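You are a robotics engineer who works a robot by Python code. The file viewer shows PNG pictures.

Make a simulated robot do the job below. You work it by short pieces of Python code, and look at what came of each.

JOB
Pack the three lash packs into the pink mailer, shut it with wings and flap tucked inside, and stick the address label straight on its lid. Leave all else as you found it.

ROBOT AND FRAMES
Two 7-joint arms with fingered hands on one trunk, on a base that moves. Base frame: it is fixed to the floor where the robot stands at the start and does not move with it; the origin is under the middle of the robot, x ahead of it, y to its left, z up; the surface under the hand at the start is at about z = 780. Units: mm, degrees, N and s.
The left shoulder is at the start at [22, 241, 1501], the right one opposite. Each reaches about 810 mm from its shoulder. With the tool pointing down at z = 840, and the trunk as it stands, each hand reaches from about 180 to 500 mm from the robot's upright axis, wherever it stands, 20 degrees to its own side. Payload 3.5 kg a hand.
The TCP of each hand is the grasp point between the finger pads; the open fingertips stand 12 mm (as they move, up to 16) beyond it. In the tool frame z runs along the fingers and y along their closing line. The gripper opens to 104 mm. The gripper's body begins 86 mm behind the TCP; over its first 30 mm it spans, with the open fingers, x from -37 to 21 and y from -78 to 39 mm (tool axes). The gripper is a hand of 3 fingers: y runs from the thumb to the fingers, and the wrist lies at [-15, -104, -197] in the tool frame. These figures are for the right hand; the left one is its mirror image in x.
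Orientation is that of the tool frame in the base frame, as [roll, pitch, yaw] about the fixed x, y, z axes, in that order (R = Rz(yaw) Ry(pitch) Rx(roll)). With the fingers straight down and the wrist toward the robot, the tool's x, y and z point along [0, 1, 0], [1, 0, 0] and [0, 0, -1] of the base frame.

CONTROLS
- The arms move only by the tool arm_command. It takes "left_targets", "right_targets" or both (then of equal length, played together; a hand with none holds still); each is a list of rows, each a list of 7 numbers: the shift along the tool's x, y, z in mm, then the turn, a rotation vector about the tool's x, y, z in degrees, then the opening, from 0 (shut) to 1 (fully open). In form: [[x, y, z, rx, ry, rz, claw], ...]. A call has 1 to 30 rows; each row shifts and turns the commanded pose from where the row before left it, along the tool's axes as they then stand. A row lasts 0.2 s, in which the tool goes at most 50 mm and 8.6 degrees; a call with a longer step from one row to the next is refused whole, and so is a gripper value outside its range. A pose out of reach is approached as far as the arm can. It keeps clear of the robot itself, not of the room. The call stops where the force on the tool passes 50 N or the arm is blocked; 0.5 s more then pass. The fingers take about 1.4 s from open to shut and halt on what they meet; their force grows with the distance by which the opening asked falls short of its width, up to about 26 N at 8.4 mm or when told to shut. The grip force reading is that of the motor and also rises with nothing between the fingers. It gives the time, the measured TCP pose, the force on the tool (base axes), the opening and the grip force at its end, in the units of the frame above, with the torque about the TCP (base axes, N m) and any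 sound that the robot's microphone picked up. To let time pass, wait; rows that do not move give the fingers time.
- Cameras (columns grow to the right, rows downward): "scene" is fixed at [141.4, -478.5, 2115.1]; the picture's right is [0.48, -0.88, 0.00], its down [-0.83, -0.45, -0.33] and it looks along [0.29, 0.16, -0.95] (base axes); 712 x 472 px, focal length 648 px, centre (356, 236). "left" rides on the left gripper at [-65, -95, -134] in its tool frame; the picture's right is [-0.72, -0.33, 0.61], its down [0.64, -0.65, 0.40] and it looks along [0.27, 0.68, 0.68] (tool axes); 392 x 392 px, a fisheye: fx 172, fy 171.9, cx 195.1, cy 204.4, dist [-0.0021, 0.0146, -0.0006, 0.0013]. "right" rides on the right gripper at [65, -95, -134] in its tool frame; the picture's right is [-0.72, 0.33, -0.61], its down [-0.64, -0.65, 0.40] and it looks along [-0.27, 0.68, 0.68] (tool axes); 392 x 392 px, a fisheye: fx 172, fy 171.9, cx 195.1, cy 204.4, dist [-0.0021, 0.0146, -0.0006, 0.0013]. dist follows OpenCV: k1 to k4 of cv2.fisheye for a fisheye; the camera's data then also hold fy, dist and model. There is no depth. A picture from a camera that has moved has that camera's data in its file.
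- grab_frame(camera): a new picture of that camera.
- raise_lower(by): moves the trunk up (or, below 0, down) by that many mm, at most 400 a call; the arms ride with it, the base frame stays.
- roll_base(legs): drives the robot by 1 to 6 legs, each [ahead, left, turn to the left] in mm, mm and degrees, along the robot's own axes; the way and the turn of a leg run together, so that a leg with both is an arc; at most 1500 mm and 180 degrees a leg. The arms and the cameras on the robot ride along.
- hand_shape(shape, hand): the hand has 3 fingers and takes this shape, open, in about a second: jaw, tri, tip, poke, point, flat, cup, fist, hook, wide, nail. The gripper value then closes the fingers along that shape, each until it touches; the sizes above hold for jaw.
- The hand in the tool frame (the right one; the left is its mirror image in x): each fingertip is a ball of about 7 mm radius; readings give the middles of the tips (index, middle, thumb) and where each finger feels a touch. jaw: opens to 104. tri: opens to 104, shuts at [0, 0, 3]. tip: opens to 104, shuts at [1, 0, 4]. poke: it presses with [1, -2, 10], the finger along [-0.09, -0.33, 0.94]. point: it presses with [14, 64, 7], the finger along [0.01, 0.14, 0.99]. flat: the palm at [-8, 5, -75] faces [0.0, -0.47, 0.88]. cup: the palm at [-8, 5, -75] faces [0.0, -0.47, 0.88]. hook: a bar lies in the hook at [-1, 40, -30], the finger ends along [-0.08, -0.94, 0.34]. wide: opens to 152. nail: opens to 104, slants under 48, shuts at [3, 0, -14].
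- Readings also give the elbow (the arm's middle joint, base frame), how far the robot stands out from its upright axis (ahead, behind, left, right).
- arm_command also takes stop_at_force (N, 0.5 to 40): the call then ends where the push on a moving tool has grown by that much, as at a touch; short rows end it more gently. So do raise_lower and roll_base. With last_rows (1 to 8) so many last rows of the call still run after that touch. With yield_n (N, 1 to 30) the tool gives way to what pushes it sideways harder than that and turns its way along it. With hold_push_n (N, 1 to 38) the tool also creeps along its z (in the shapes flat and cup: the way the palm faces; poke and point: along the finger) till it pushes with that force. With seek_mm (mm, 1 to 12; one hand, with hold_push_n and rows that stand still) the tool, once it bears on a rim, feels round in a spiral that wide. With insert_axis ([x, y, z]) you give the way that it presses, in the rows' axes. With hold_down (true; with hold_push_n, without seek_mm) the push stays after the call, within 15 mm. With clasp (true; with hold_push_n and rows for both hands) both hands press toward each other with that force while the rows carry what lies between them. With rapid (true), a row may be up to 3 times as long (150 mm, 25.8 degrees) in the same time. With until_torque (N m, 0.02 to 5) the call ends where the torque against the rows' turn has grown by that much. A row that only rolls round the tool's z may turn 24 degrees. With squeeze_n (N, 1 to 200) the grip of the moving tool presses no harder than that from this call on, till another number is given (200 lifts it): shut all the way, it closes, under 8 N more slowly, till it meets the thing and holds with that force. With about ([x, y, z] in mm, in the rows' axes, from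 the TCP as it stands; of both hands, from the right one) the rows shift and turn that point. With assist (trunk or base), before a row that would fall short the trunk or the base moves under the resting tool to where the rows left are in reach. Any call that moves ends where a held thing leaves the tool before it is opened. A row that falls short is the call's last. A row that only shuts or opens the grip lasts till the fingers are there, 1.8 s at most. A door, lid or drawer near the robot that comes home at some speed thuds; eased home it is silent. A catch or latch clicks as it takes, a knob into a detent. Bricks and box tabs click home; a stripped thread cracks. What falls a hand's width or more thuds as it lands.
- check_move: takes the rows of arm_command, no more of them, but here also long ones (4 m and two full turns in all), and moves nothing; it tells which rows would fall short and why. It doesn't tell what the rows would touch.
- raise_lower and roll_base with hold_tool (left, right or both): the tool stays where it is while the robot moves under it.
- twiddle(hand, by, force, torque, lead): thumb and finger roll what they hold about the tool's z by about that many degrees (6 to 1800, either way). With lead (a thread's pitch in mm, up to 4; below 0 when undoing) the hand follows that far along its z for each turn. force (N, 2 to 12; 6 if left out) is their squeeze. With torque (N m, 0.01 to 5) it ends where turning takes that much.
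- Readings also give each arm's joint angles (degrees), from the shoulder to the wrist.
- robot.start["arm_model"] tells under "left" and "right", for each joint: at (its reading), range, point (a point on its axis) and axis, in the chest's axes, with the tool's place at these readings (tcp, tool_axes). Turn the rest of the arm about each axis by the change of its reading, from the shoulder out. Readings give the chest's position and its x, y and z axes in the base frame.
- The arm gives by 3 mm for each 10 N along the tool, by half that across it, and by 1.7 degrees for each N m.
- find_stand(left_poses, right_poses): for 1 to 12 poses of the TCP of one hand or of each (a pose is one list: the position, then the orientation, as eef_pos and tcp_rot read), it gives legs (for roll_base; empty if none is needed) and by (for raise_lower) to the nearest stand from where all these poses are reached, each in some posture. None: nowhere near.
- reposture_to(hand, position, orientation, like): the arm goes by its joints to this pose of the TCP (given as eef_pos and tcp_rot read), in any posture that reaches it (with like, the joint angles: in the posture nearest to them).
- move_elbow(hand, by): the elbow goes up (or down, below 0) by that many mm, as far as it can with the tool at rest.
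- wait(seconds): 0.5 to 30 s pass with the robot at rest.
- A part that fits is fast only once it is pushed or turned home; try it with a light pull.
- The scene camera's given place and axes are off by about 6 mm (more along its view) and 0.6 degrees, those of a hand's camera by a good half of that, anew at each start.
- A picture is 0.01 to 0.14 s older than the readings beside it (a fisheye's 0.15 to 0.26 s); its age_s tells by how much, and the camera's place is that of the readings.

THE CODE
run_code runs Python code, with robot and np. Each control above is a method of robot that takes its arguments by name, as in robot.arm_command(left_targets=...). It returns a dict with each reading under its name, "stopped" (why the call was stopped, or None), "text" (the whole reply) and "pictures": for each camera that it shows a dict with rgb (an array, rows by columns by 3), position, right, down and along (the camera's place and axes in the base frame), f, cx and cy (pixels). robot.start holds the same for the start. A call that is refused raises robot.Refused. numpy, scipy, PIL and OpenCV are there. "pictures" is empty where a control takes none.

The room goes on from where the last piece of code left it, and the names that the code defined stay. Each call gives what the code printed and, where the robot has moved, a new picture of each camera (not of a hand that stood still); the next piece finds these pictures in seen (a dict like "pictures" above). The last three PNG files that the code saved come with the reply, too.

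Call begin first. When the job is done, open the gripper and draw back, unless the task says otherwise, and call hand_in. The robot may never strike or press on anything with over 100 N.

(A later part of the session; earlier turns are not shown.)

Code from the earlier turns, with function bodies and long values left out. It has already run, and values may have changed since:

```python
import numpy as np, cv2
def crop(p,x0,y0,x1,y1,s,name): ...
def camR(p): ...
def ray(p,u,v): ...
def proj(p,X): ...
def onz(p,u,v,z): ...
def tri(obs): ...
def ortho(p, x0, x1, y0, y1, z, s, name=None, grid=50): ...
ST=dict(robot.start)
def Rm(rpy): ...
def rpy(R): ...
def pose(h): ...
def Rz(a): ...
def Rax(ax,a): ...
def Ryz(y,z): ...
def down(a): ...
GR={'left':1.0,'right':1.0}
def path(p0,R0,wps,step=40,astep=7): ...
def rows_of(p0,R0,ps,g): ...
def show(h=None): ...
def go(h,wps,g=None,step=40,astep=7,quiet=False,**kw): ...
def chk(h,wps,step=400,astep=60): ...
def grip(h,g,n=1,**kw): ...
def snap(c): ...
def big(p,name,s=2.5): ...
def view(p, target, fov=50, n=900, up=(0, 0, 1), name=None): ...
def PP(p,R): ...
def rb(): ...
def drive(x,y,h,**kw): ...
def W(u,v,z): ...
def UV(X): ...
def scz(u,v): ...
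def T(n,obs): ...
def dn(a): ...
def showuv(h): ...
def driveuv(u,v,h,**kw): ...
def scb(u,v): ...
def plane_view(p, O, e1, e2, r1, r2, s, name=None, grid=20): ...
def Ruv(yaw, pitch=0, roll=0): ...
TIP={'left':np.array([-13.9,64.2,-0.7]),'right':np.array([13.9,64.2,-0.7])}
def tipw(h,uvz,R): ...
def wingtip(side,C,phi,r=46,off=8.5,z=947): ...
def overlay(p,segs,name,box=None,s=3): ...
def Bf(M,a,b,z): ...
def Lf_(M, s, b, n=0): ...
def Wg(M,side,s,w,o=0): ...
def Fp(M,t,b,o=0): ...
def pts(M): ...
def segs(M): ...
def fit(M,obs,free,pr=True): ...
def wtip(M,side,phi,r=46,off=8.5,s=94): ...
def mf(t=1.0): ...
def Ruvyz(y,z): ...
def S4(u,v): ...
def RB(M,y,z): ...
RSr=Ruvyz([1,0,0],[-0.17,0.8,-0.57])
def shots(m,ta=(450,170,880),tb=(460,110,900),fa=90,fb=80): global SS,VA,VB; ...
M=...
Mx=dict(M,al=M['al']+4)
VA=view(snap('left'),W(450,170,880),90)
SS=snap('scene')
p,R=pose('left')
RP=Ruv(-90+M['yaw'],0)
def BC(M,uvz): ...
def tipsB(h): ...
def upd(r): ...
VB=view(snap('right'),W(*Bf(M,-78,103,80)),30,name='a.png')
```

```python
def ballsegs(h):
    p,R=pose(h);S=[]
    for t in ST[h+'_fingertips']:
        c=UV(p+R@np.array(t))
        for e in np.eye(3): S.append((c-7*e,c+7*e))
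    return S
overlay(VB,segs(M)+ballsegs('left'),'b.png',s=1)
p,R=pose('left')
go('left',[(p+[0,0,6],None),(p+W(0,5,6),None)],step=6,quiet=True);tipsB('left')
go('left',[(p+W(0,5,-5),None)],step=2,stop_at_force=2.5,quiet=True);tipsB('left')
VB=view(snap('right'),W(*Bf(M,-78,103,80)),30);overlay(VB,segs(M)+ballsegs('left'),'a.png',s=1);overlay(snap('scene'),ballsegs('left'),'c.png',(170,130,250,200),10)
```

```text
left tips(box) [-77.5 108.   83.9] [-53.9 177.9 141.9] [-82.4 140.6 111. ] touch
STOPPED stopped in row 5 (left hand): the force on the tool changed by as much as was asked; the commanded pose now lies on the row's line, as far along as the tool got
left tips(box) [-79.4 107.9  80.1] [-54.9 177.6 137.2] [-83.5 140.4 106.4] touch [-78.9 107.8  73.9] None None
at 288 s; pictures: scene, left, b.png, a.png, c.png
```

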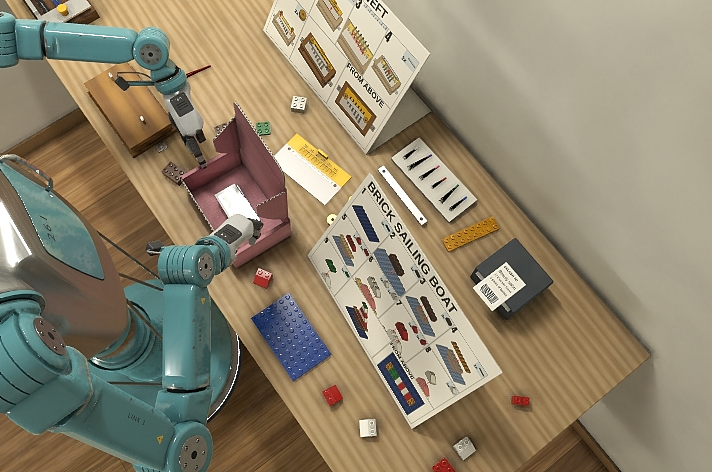

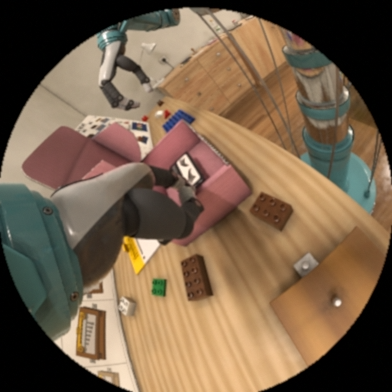

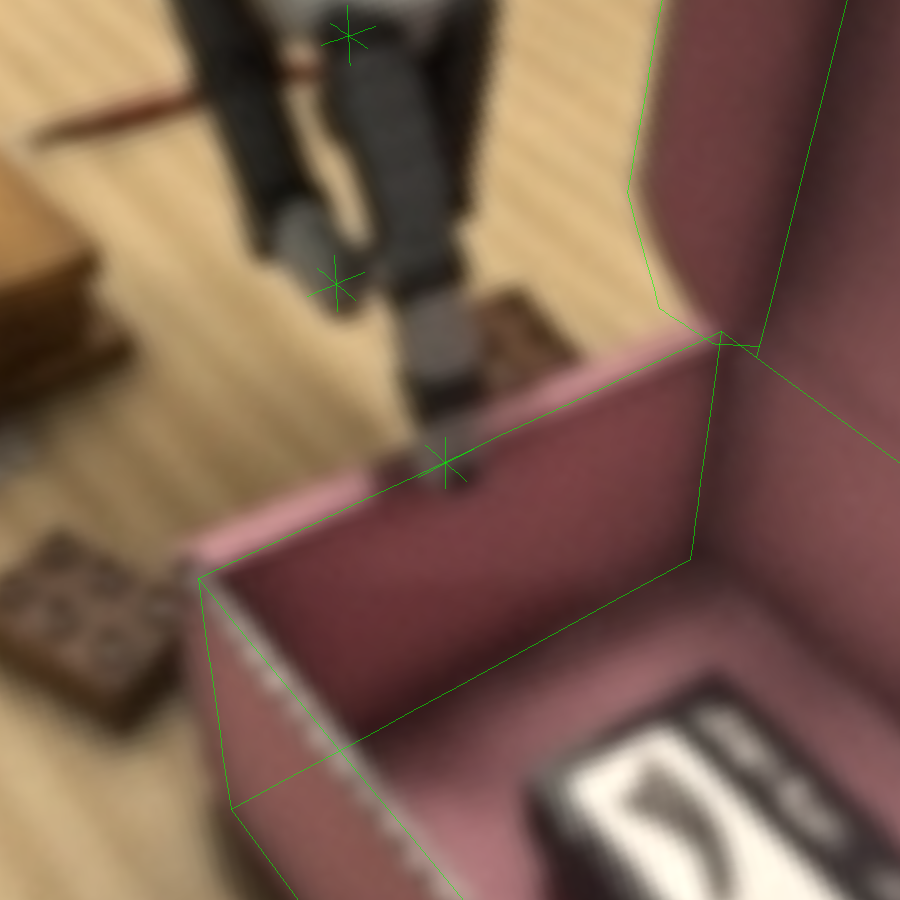

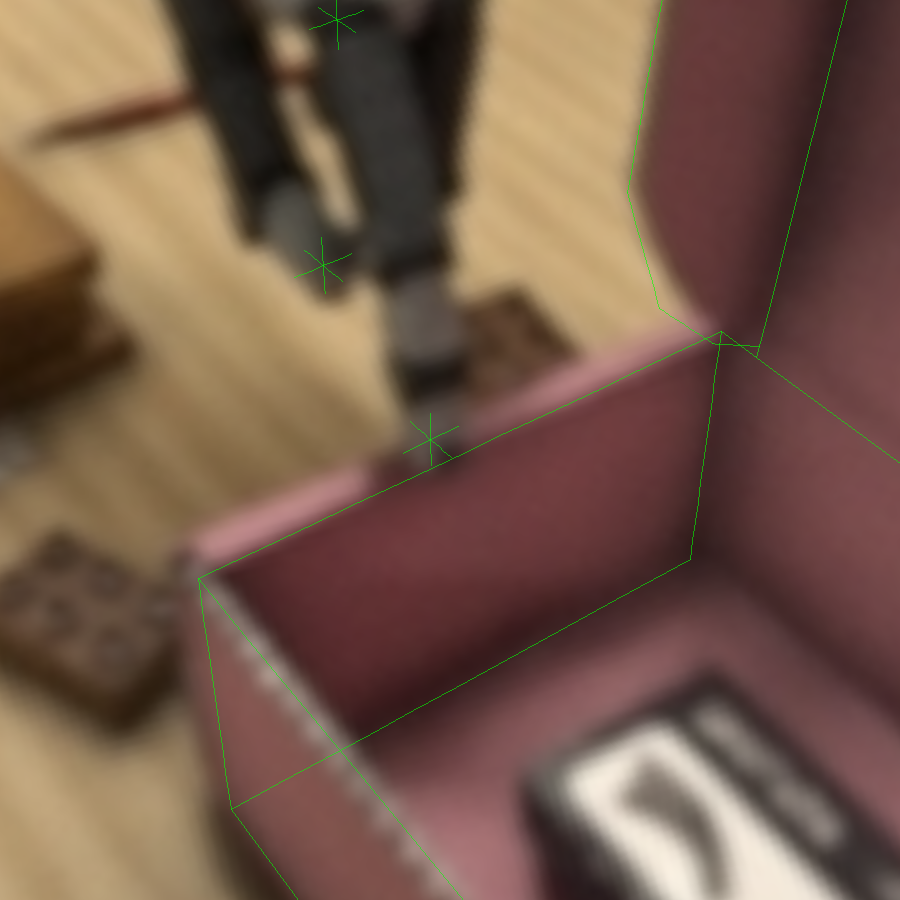

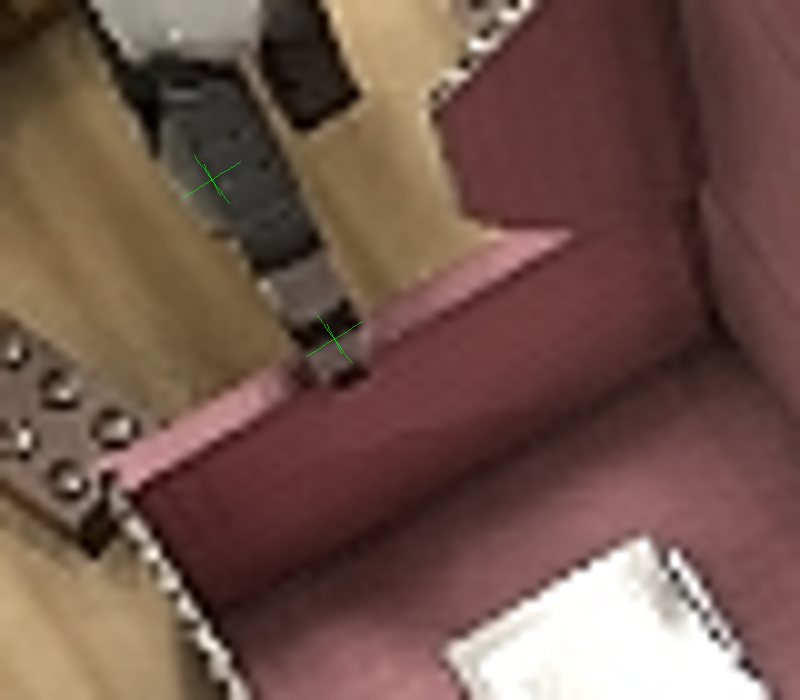

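```python
p,R=pose('left')
go('left',[(p+[0,0,2],None),(p+W(0,1.5,2),None),(p+W(0,1.5,-0.5),None)],step=2,quiet=True)
r=upd(robot.arm_command(left_targets=[[0,0,0,0,0,0,1.0]]*10,hold_push_n=10,hold_down=True));print(r['stopped']);tipsB('left');showuv('left')
M.update(v=M['v']+3,Wd=217.,D=137.5)
q=Fp(M,64+25,50);print(q)
wp=[(W(400,120,1090),dn(0)),(W(q[0],q[1],1085),dn(M['yaw']))]
def RPit(M,pitch): return Ruv(M['yaw'],pitch)
arc=[(W(*Fp(dict(M,fl=f),46,50)),RPit(M,7-0.9*f)) for f in (0,30,60,100)]
chk('right',wp+arc)
```

```text
None
left tips(box) [-79.  107.1  78.4] [-54.2 178.5 134.9] [-82.9 140.7 104.8] touch [-79.  107.   74.6] None None
left uv [439.5 360.8 857.3] y [  -4. -100.    2.] z [  -0.   -2. -100.] tips [422.9 298.5 858.4] [449.9 369.1 914.9] [420.  332.3 884.8] elb [ 222.  589. 1135.] Fuv [-1.   1.9 10.9]
[ 526.5  241.1 1074.5]
every row is in reach
right fingertips at the last pose, as now bent (base frame): [[539.0, 24.0, 1006.0], [531.0, 9.0, 1006.0], [530.0, 22.0, 962.0]]
at 291 s; pictures: scene, left
```

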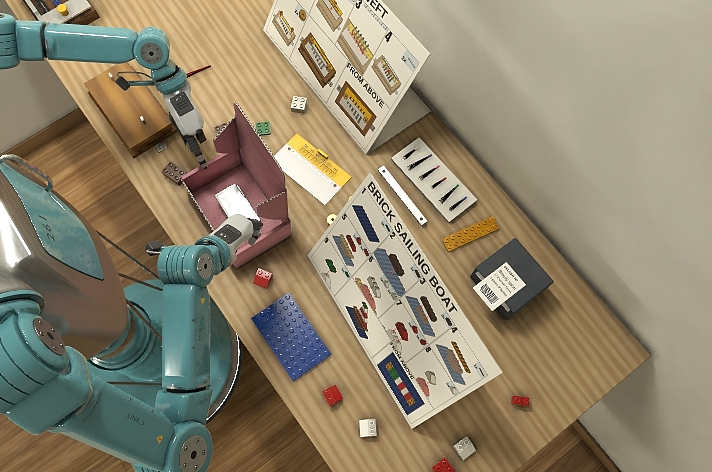

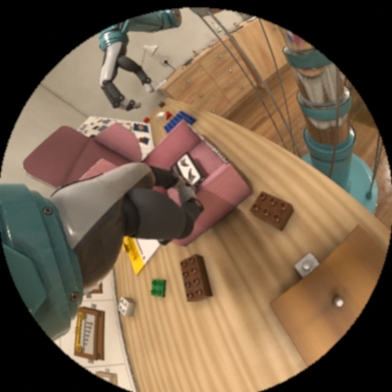

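```python
go('right',[(W(390,90,1020),dn(10))]+wp,step=25,g=0.3,quiet=True)
q=Fp(M,62,50)
go('right',[(W(*q),RPit(M,3))],step=10);tipsB('right');tipsB('left');showuv('left')
shots(M,ta=(480,240,980),fa=80,tb=(500,240,1000),fb=70)
```

```text
right p [ 575.1   -3.9 1047.6] rpy [-177.6   -0.2   63.2] F [-0.4  0.5  0.4] gap 32.6 gf 0.1 q [ 63.   3. -73.  87.  26. -93.  74.] elb [ 291. -177. 1207.]
  err [-1.1 -1.4 -0.1] 0.6 
right tips(box) [ 45.5  54.4 263. ] [ 45.8  36.8 263. ] [ -0.1  48.4 265.5] touch
left tips(box) [-79.2 103.8  78.4] [-54.5 175.2 134.9] [-83.2 137.5 104.8] touch [-79.  103.7  74.5] None None
left uv [439.2 360.6 857.3] y [  -4. -100.    2.] z [  -0.   -2. -100.] tips [422.6 298.3 858.4] [449.6 368.8 914.9] [419.7 332.  884.8] elb [ 222.  589. 1135.] Fuv [-0.5  1.4 10.3]
at 297 s; pictures: scene, right, a.png, b.png, c.png
```

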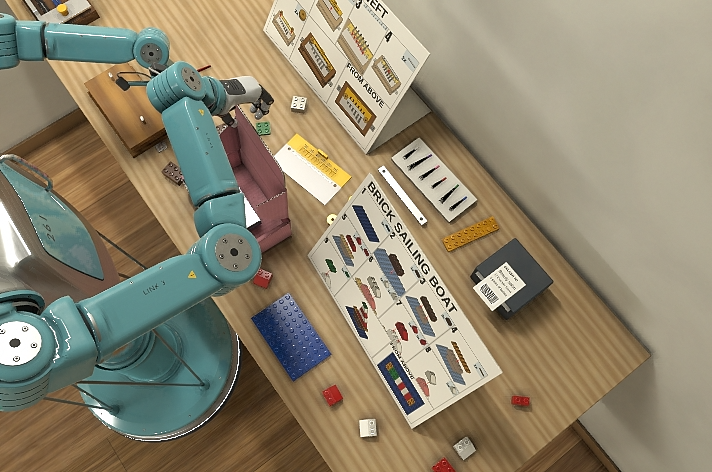

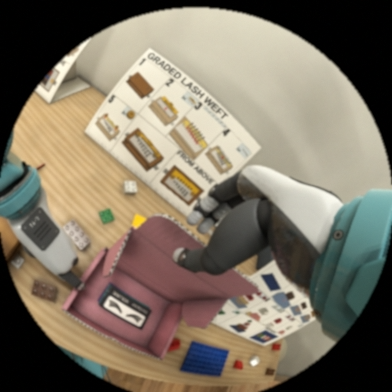

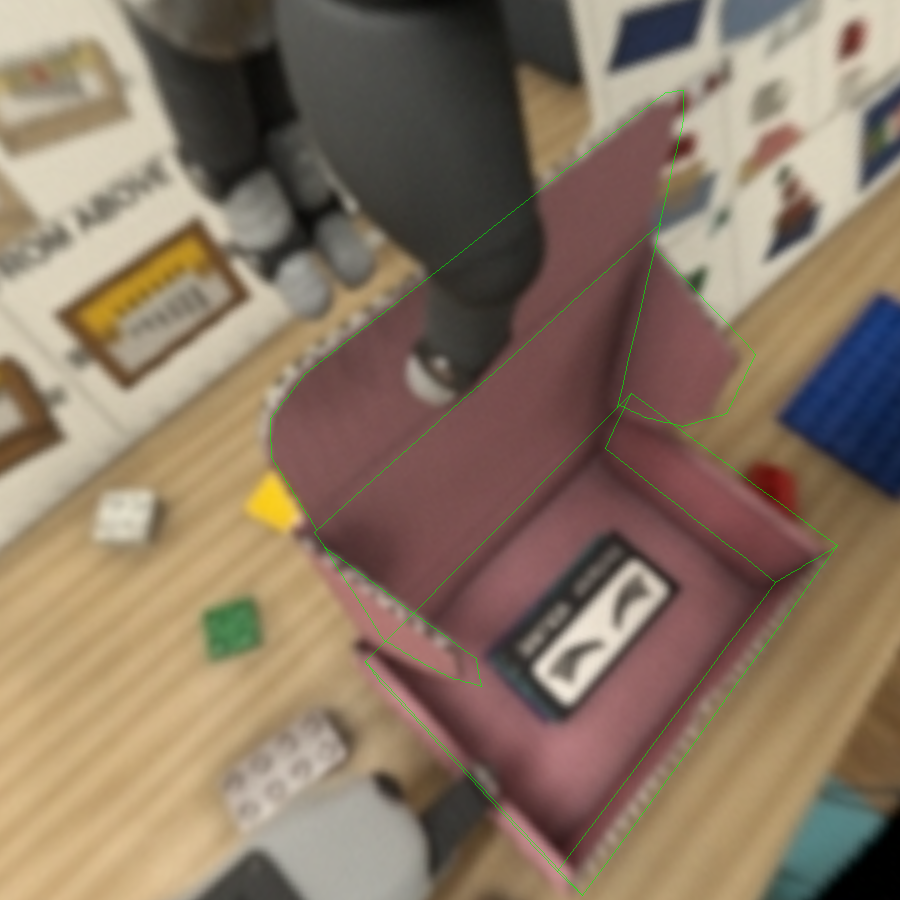

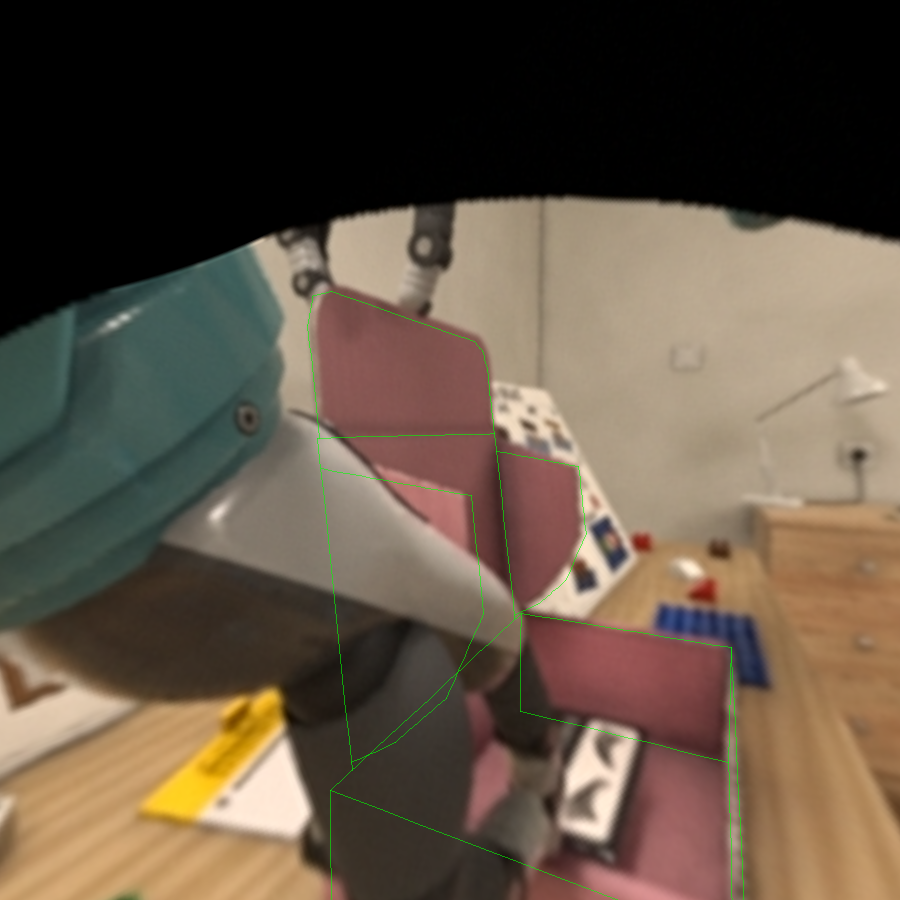

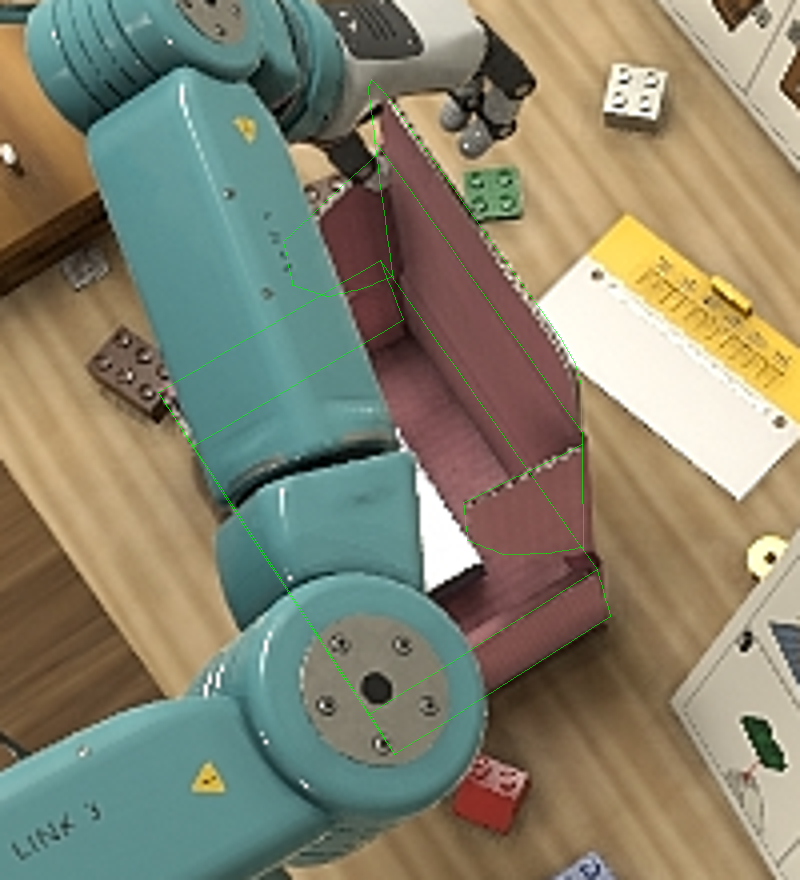

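```python
PIN=np.array([0,-3.5,3.])
def pinw(f,al=None,t=45,pitch=None):
    m=dict(M,fl=f,al=al or M['al']);R=RPit(M,(m['al']-90)-0.92*f if pitch is None else pitch)
    return (W(*Fp(m,t,50,1.5))-R@PIN,R)
go('right',[pinw(0)],step=6,quiet=True)
grip('right',0,n=2,squeeze_n=22);tipsB('right')
for ff in ([5,10,15,20,25],[30,35,40,45,50]):
    go('right',[pinw(f) for f in ff],step=6,astep=3,quiet=True);mf(0.6);tipsB('right');print(UV(ST['right_wrist_torque'])*100)
shots(dict(M,fl=50),ta=(480,240,980),fa=80,tb=(480,240,970),fb=80)
```

```text
right p [ 579.6   -3.8 1030.1] rpy [-173.     0.1   63.1] F [ 0.  -0.6  0.1] gap 0.1 gf 22.2 q [ 63.   1. -72.  80.  28. -91.  71.] elb [ 294. -164. 1204.]
right tips(box) [ 31.4  54.  246.7] [ 30.6  40.2 246.5] [ 17.8  50.3 249.2] touch [ 25.7  52.8 246.8] [ 26.3  40.5 246.5] [ 23.4  50.2 248.2]
meanF L [-0.4  0.  10.5] R [-0.1 -0.6 -1.6] touch [[-14.0, 61.7, 3.4], None, None] [[4.8, 0.3, 2.3], [-11.4, -1.0, 2.3], [-0.2, -3.8, 3.3]]
right tips(box) [ 12.4  55.8 251. ] [ 10.6  39.1 252. ] [ -0.1  50.4 249.9] touch [  7.4  55.4 251.6] [  6.2  39.2 251.2] [  3.8  50.4 249.5]
[-2.  9. -3.]
meanF L [ 0.6 -0.6 10.4] R [-1.6 -2.5  9.3] touch [[-14.7, 62.1, 3.5], None, None] [[6.3, 1.8, 2.5], [-10.8, 0.9, 1.5], [-1.0, -1.6, 2.9]]
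right tips(box) [ -8.1  56.5 250.1] [ -7.6  39.5 249.1] [-18.9  48.9 242.9] touch [-11.4  56.6 248.8] [-12.7  39.5 248.9] [-13.7  49.3 246.2]
[ 0.4 13.4 -6. ]
at 306 s; pictures: scene, right, left, a.png, b.png, c.png
```

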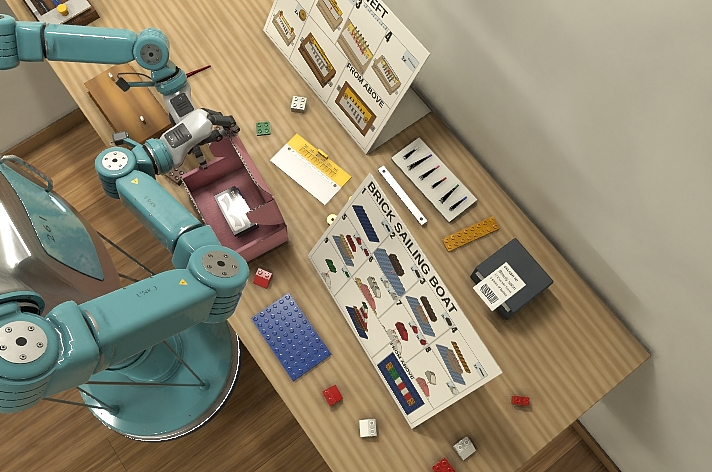

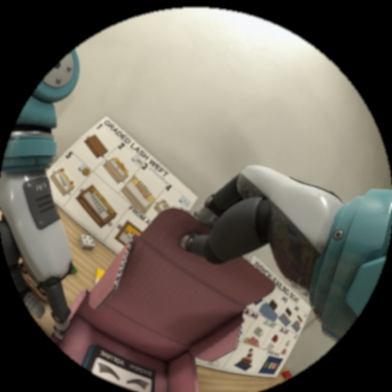

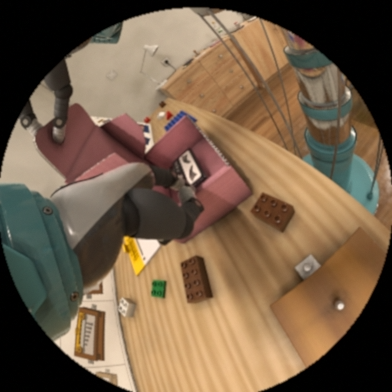

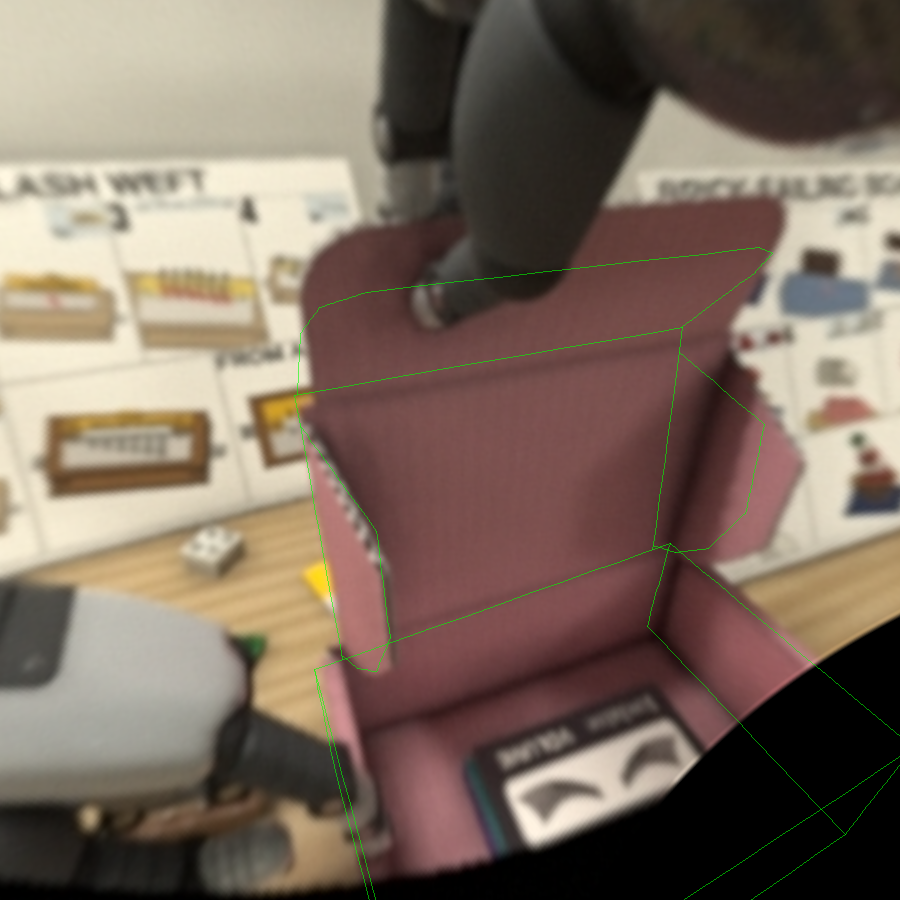

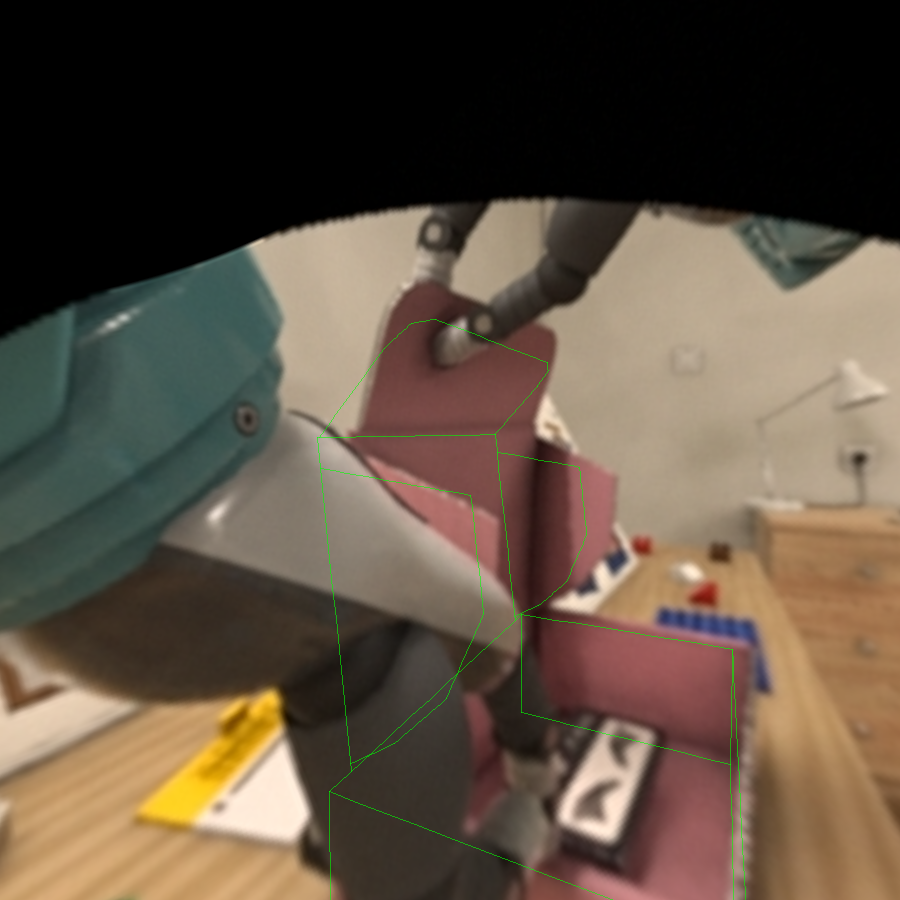

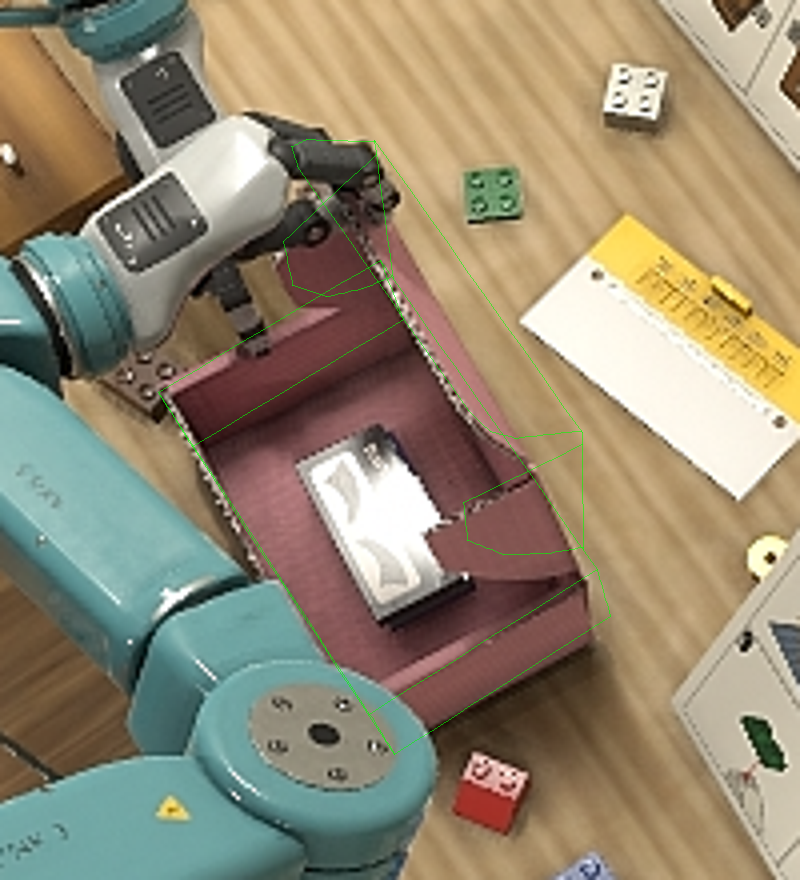

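```python
showuv('right');print(BC(M,UV(pose('right')[0])),BC(M,UV(pinw(50)[0])))
M3=fit(dict(M,fl=20,al=90),[(VB,dict(BL=(330,652),TL=(303,402),TR=(733,333),RW=(803,460),LW=(386,565))),
 (VA,dict(FR=(752,645),TL=(349,433),TR=(538,425),RW=(617,476),LW=(498,517))),
 (SS,dict(FL=S4(160,393),RW=S4(424,532),BR=S4(586,590),BRb=S4(594,640)))],['u','v','yaw','al','wl','wr'])
p,R=pose('right');P=UV(p+R@np.array([0,0,2.5]))
cr=Lf_(M3,M3['L'],50,-1.5);d=BC(M3,P)-BC(M3,cr);print('pinch rel crease',d,np.hypot(d[0],d[2]),np.degrees(np.arctan2(-d[0],d[2]))-(90-M3['al']))
```

```text
right uv [ 485.7  242.7 1029.5] y [77. -3. 64.] z [ 64.  -1. -77.] tips [ 492.2  248.7 1030.1] [ 492.2  231.7 1029.1] [ 481.2  241.5 1022.9] elb [ 309.  -40. 1160.] Fuv [-1.5 -2.6  9.9]
[-14.4  50.3 249.5] [-13.   50.  244.5]
{'u': 494.0, 'v': 185.3, 'yaw': -5.9, 'al': 90.4, 'wl': 96.8, 'wr': 102.2} err [3.  6.  3.4 1.5 0.9 5.1 1.7 6.8 2.5 1.4 4.6 1.3 1.3 2.6]
pinch rel crease [-15.    6.4  40.6] 43.22316122871381 20.63775610257321
at 306 s; pictures: none, as the robot has not moved
```

```python
CMD={'right':pinw(50)}
def goc(h,wps,g=None,step=6,astep=3,**kw):
    # continue from the commanded pose (in contact); g may be a list, one per waypoint
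    p0,R0=CMD[h];rows=[];gs=g if isinstance(g,(list,tuple)) else [GR[h] if g is None else g]*len(wps)
    for w,g1 in zip(wps,gs):
        ps=path(p0,R0,[w],step,astep);rr=rows_of(p0,R0,ps,g1)
        for i,x in enumerate(rr): x[6]=float(GR[h]+(g1-GR[h])*(i+1)/len(rr))
        rows+=rr;p0,R0=ps[-1];GR[h]=g1
    for i in range(0,len(rows),30):
        r=upd(robot.arm_command(**{h+'_targets':rows[i:i+30]},**kw))
        if r['stopped']: print('STOPPED',r['stopped']);CMD[h]=pose(h);return r
    CMD[h]=(p0,R0);return r
M=dict(M3,al=92.,wl=99.,wr=101.,fl=20.)
def pinw(f,al=None,t=43,lead=15,b=56):
    m=dict(M,fl=f,al=al or M['al']);R=Ruv(-4,max(-88,(m['al']-90)-f-lead))
    return (W(*Fp(m,t,b,1.5))-R@PIN,R)
for ff in ([42,48,54],[60,66,72]):
    goc('right',[pinw(f) for f in ff]);mf(0.6);tipsB('right');print(UV(ST['right_wrist_torque'])*100)
shots(dict(M,fl=72),ta=(480,240,980),fa=80,tb=(480,240,970),fb=80)
```

```text
meanF L [ 0.4 -1.  11. ] R [-1.2 -0.9  2.3] touch [[-14.2, 62.8, 4.6], None, None] [[5.6, 0.8, 2.5], [-13.9, 1.2, 1.8], [-1.8, -3.3, 3.5]]
right tips(box) [-26.1  60.1 243.4] [-25.5  41.7 244. ] [-32.9  53.  233.2] touch [-29.3  60.4 239.6] [-29.2  40.9 240.2] [-29.8  53.  235.4]
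[-1.2 21.5  5. ]
meanF L [-0.1 -0.2 10.6] R [-1.1 -1.2  1.3] touch [[-14.3, 63.2, 3.8], None, None] [[4.6, 1.3, 1.8], [-11.3, 0.8, 2.0], [-0.2, -2.9, 4.2]]
right tips(box) [-34.5  61.7 234.5] [-33.7  46.1 233.8] [-37.1  55.6 221.1] touch [-36.9  61.  230.4] [-36.3  45.2 229.9] [-34.8  56.3 226.1]
[-0.4 17.5  1. ]
at 312 s; pictures: scene, right, left, a.png, b.png, c.png
```

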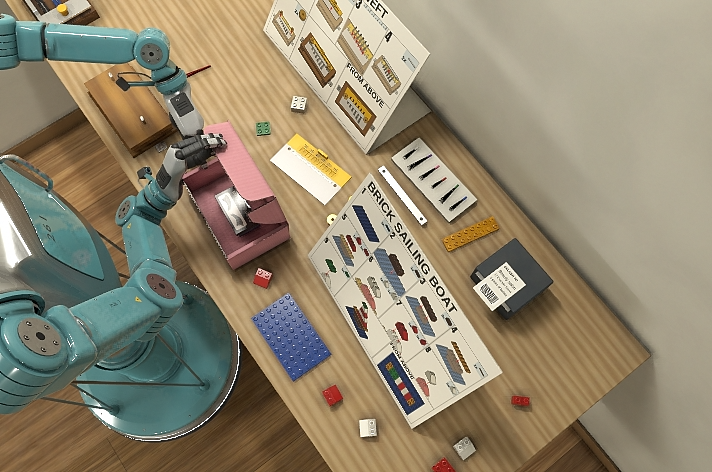

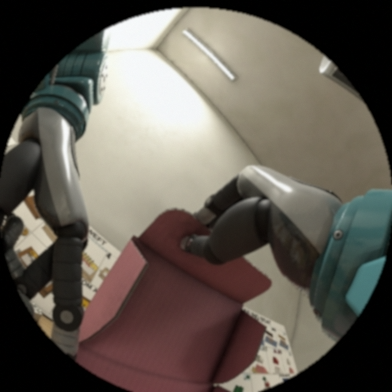

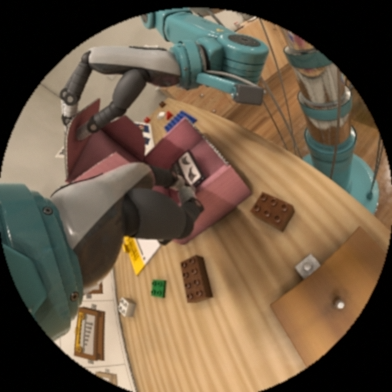

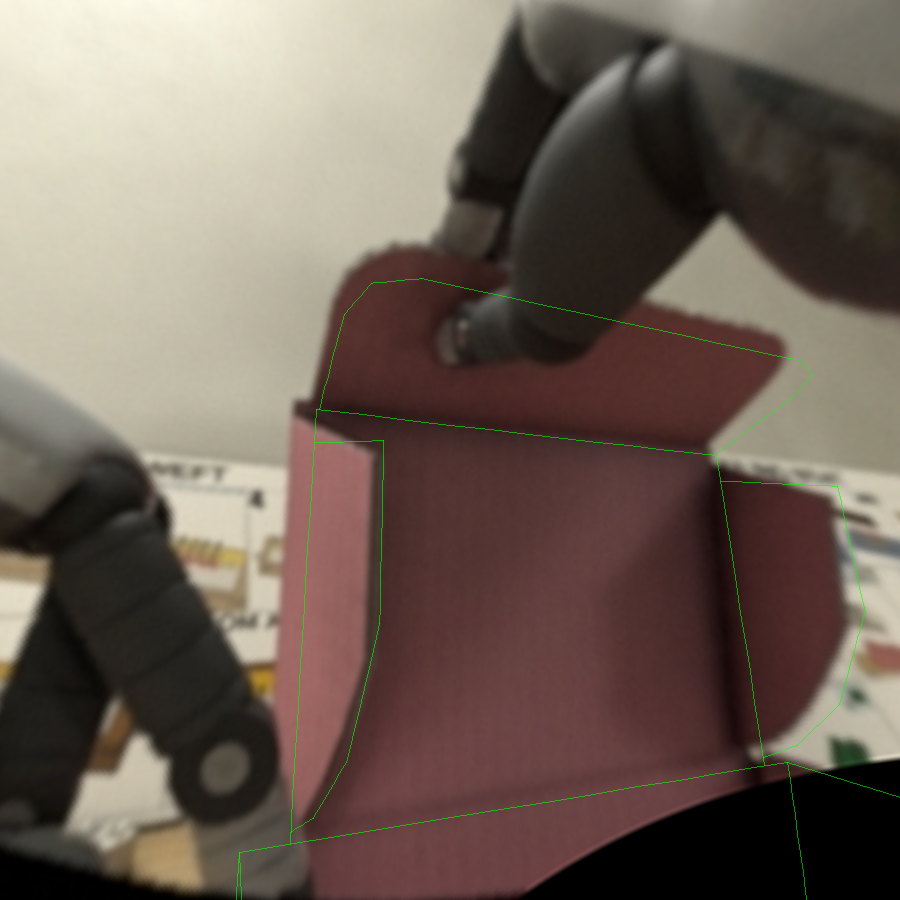

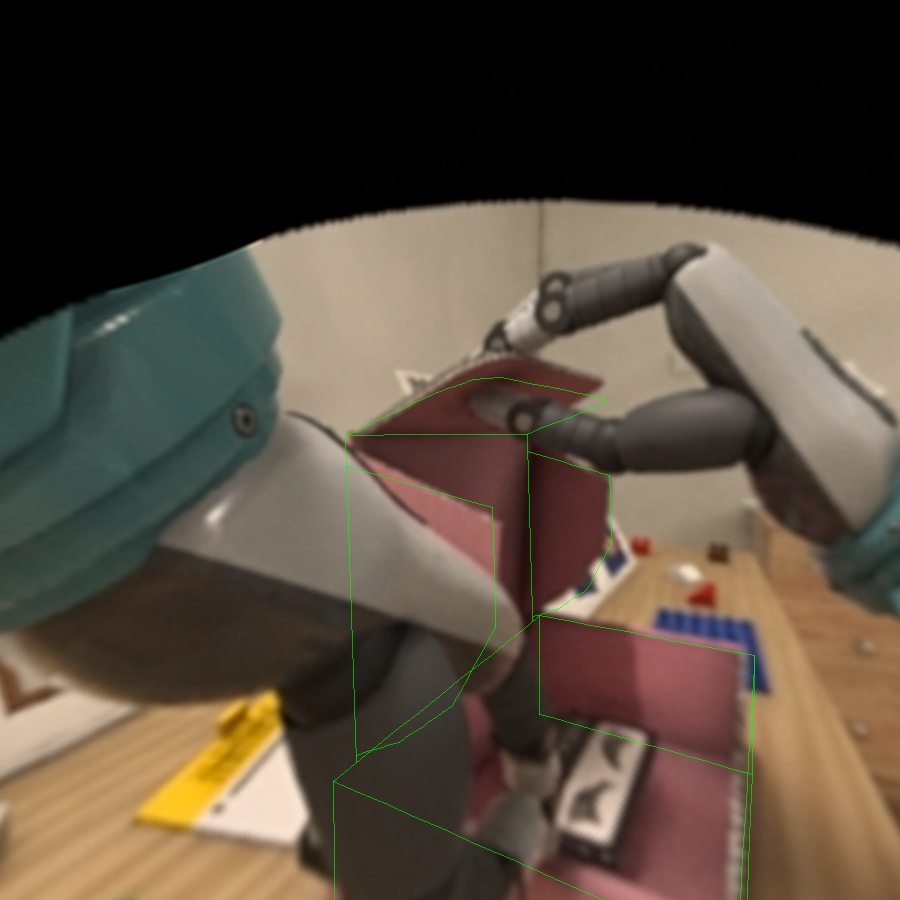

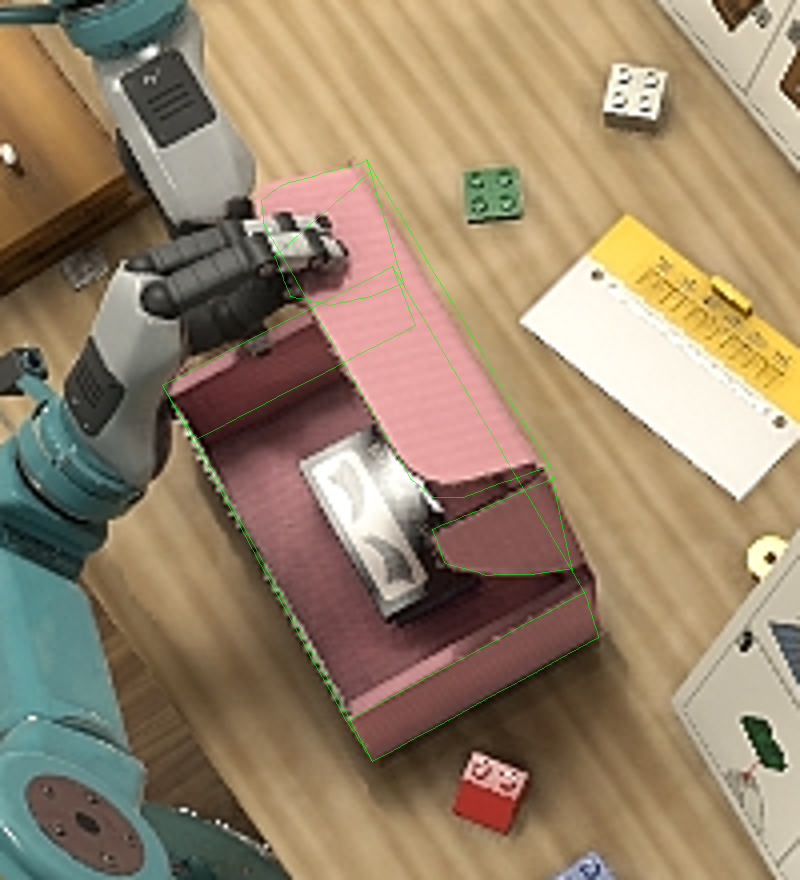

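```python
def pinw(f,al=None,t=43,lead=15,b=56):
    m=dict(M,fl=f,al=al or M['al']);R=Ruv(-4,max(-95,(m['al']-90)-f-lead))
    return (W(*Fp(m,t,b,1.5))-R@PIN,R)
for ff in ([78,84,90],[96,102,108]):
    goc('right',[pinw(f,al=94) for f in ff]);mf(0.6);tipsB('right');print(UV(ST['right_wrist_torque'])*100)
overlay(view(snap('left'),W(480,240,980),80),segs(dict(M,fl=100,al=94)),'a.png',s=1)
goc('right',[pinw(f,lead=l) for f,l in [(98,5),(88,0),(78,0),(70,0)]]);mf(0.6);print(UV(ST['right_wrist_torque'])*100)
grip('right',0.3)
p,R=pose('right')
go('right',[(p-R[:,2]*50,None)],step=10,quiet=True)
VA=view(snap('left'),W(480,240,980),80);overlay(VA,segs(dict(M,fl=65)),'b.png',s=1)
SS=snap('scene');overlay(SS,segs(dict(M,fl=65)),'c.png',(140,80,340,300),4)
```

```text
meanF L [ 0.2  0.6 11. ] R [-1.1 -1.3  0.6] touch [[-13.7, 62.2, 3.9], None, None] [[4.7, 1.3, 2.4], [-10.9, 1.3, 2.1], [-1.1, -3.0, 4.1]]
right tips(box) [-34.5  61.7 234.5] [-33.7  46.1 233.8] [-37.1  55.6 221.1] touch [-36.3  61.2 230.4] [-36.2  45.6 230.4] [-34.8  55.4 226. ]
[-2.2 16.6  1. ]
meanF L [ 0.2  0.4 10.8] R [-0.9 -1.2  1.2] touch [[-13.3, 62.6, 3.6], None, None] [[4.5, 0.9, 1.9], [-11.2, 1.1, 2.4], [-0.1, -3.6, 3.6]]
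right tips(box) [-34.5  61.7 234.5] [-33.7  46.1 233.8] [-37.1  55.6 221.1] touch [-36.9  60.9 230. ] [-35.9  45.3 230.2] [-35.4  56.4 225.4]
[ 0.4 15.6  4. ]
meanF L [-2.6 -0.2 10.5] R [ 1.   0.4 -5.6] touch [[-13.2, 62.2, 3.9], None, None] [[9.4, -0.9, 1.9], [-11.8, -2.3, 1.3], [1.5, -4.9, 4.5]]
[-2.4 12.1 -3. ]
right p [ 525.3   25.2 1034.5] rpy [121.5  -0.2  61.1] F [ 0.  -0.7  0.2] gap 31.2 gf 0.0 q [ 26.   2. -83.  90. -72. -86.  90.] elb [ 162. -108. 1070.]
at 322 s; pictures: scene, right, left, a.png, b.png, c.png
```

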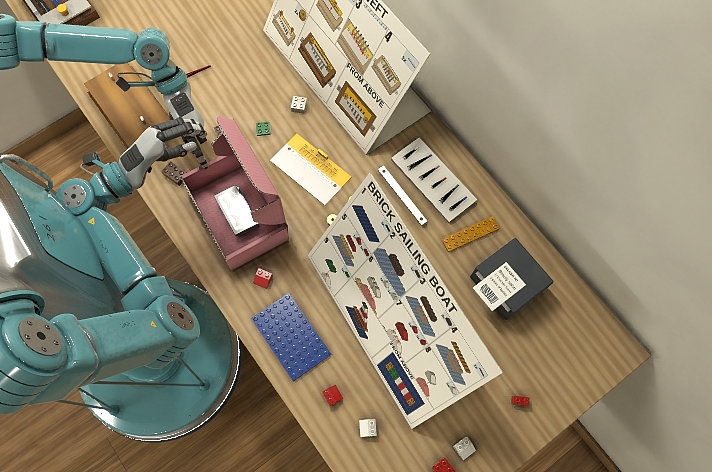

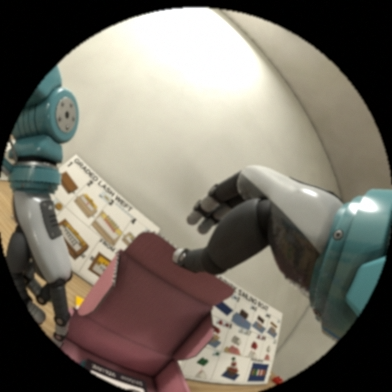

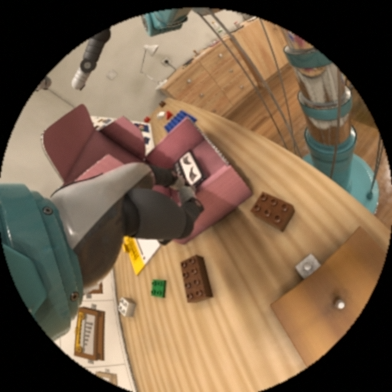

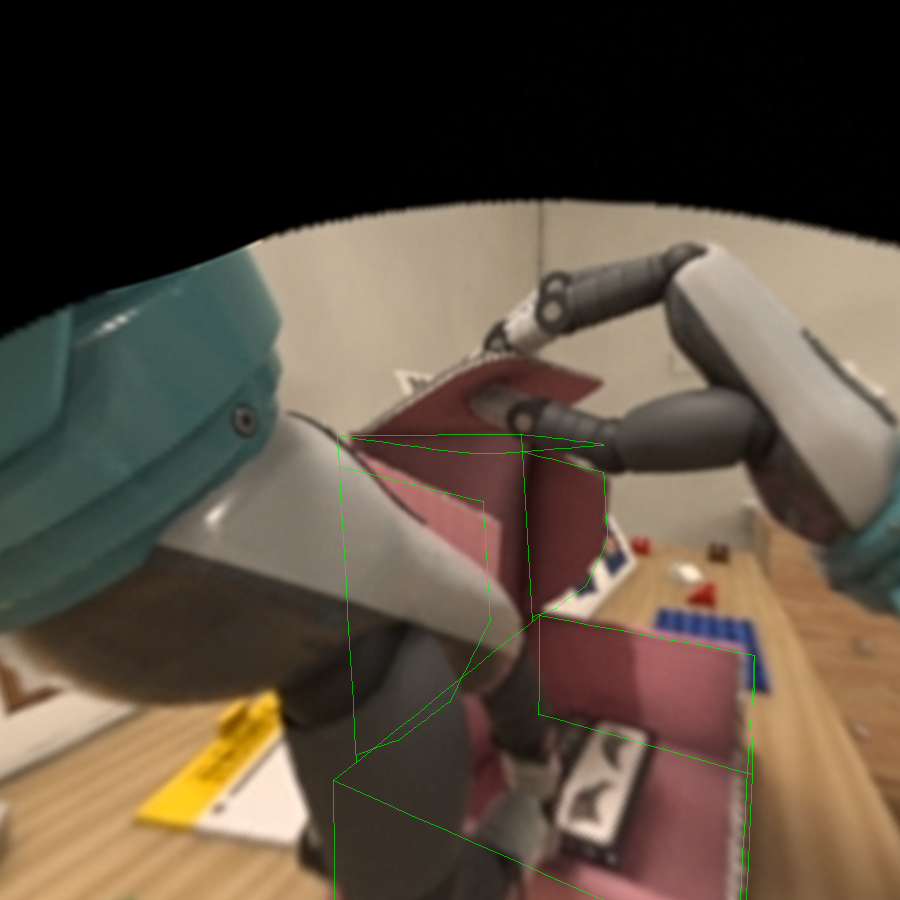

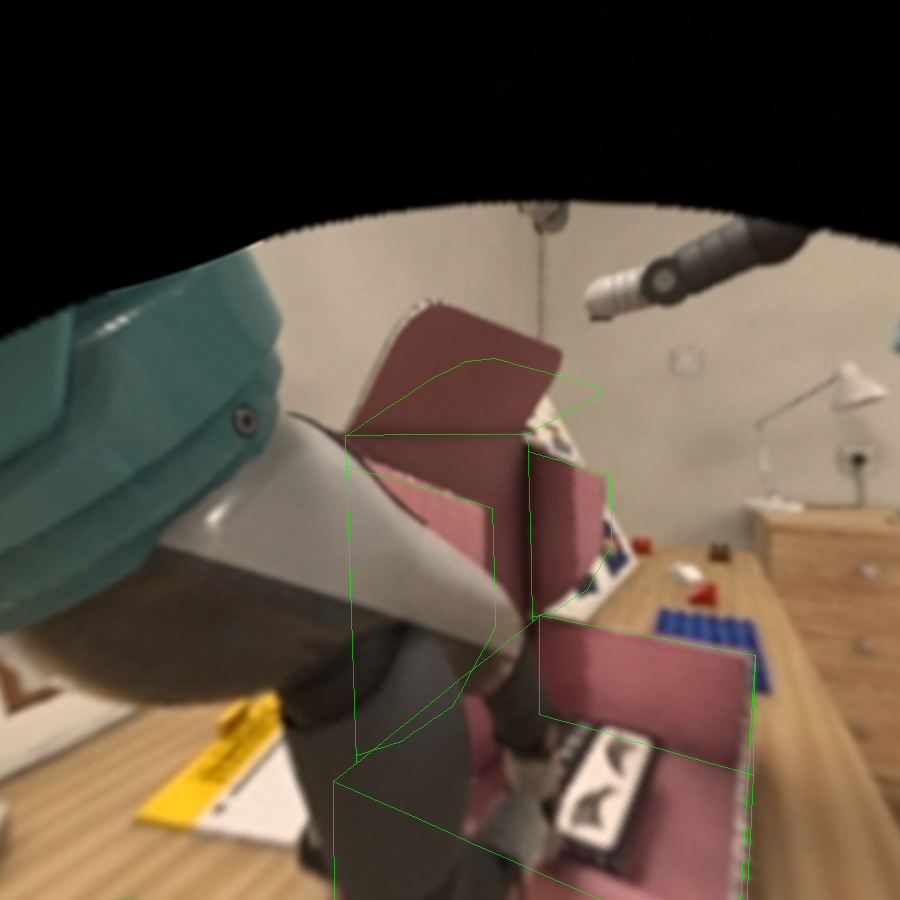

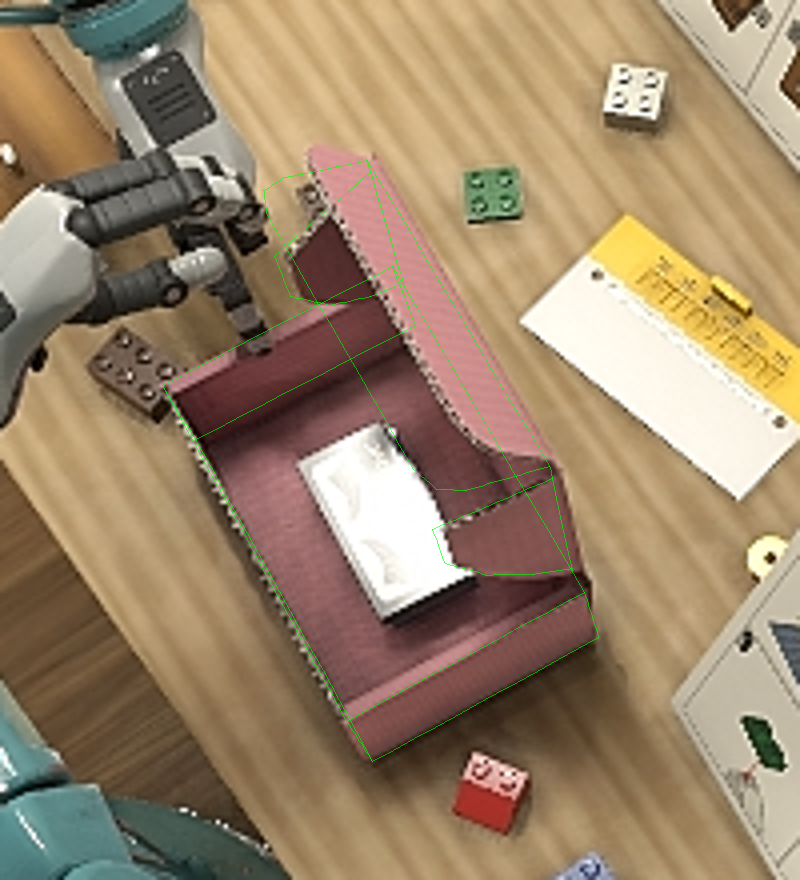

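```python
_upd=upd
def upd(r):
    _upd(r)
    for l in r.get('text','').split('\n'):
        if 'short' in l and not l.startswith('stopped'): print('SHORT:',l[:400])
    return r
show('right')
r=chk('right',[pinw(f,al=92) for f in (45,60,72,80,90,100)])
def pinp(f,pitch,t=43,b=50,al=92,yaw=-4,roll=0):
    m=dict(M,fl=f,al=al);R=Ruv(yaw,pitch,roll)
    return (W(*Fp(m,t,b,1.5))-R@PIN,R)
r=chk('right',[pinp(f,max(-75,-f-10)) for f in (45,60,72,80,90,100,110)])
r=chk('right',[pinp(f,max(-90,-f-10),b=20) for f in (45,60,72,80,90,100,110)])
```

```text
right p [ 487.3   46.2 1061.3] rpy [121.5  -0.1  60.9] F [0.5 0.2 0.6] gap 31.2 gf 0.0 q [ 27.   2. -89.  98. -72. -95.  84.] elb [ 164. -113. 1075.]
right hand would fall short: row 4, 5, 6 (row 4: the arm would meet the robot's body; short by 7.0 mm and 8.0 degrees; the last pose is in reach with the trunk moved by -100.0 mm; with assist the robot looks for a place from which the rows are in reach)
right fingertips at the last pose, as now bent (base frame): [[525.0, 33.0, 1010.0], [516.0, 18.0, 1010.0], [524.0, 26.0, 963.0]]
every row is in reach
right fingertips at the last pose, as now bent (base frame): [[531.0, 22.0, 1001.0], [523.0, 7.0, 1001.0], [516.0, 23.0, 956.0]]
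right hand would fall short: row 7 (row 7: the arm would meet the robot's body; short by 8.0 mm and 0.0 degrees; the last pose is in reach with the trunk moved by -50.0 mm; with assist the robot looks for a place from which the rows are in reach)
right fingertips at the last pose, as now bent (base frame): [[509.0, 0.0, 1002.0], [501.0, -15.0, 1002.0], [505.0, -5.0, 955.0]]
at 322 s; pictures: scene
```

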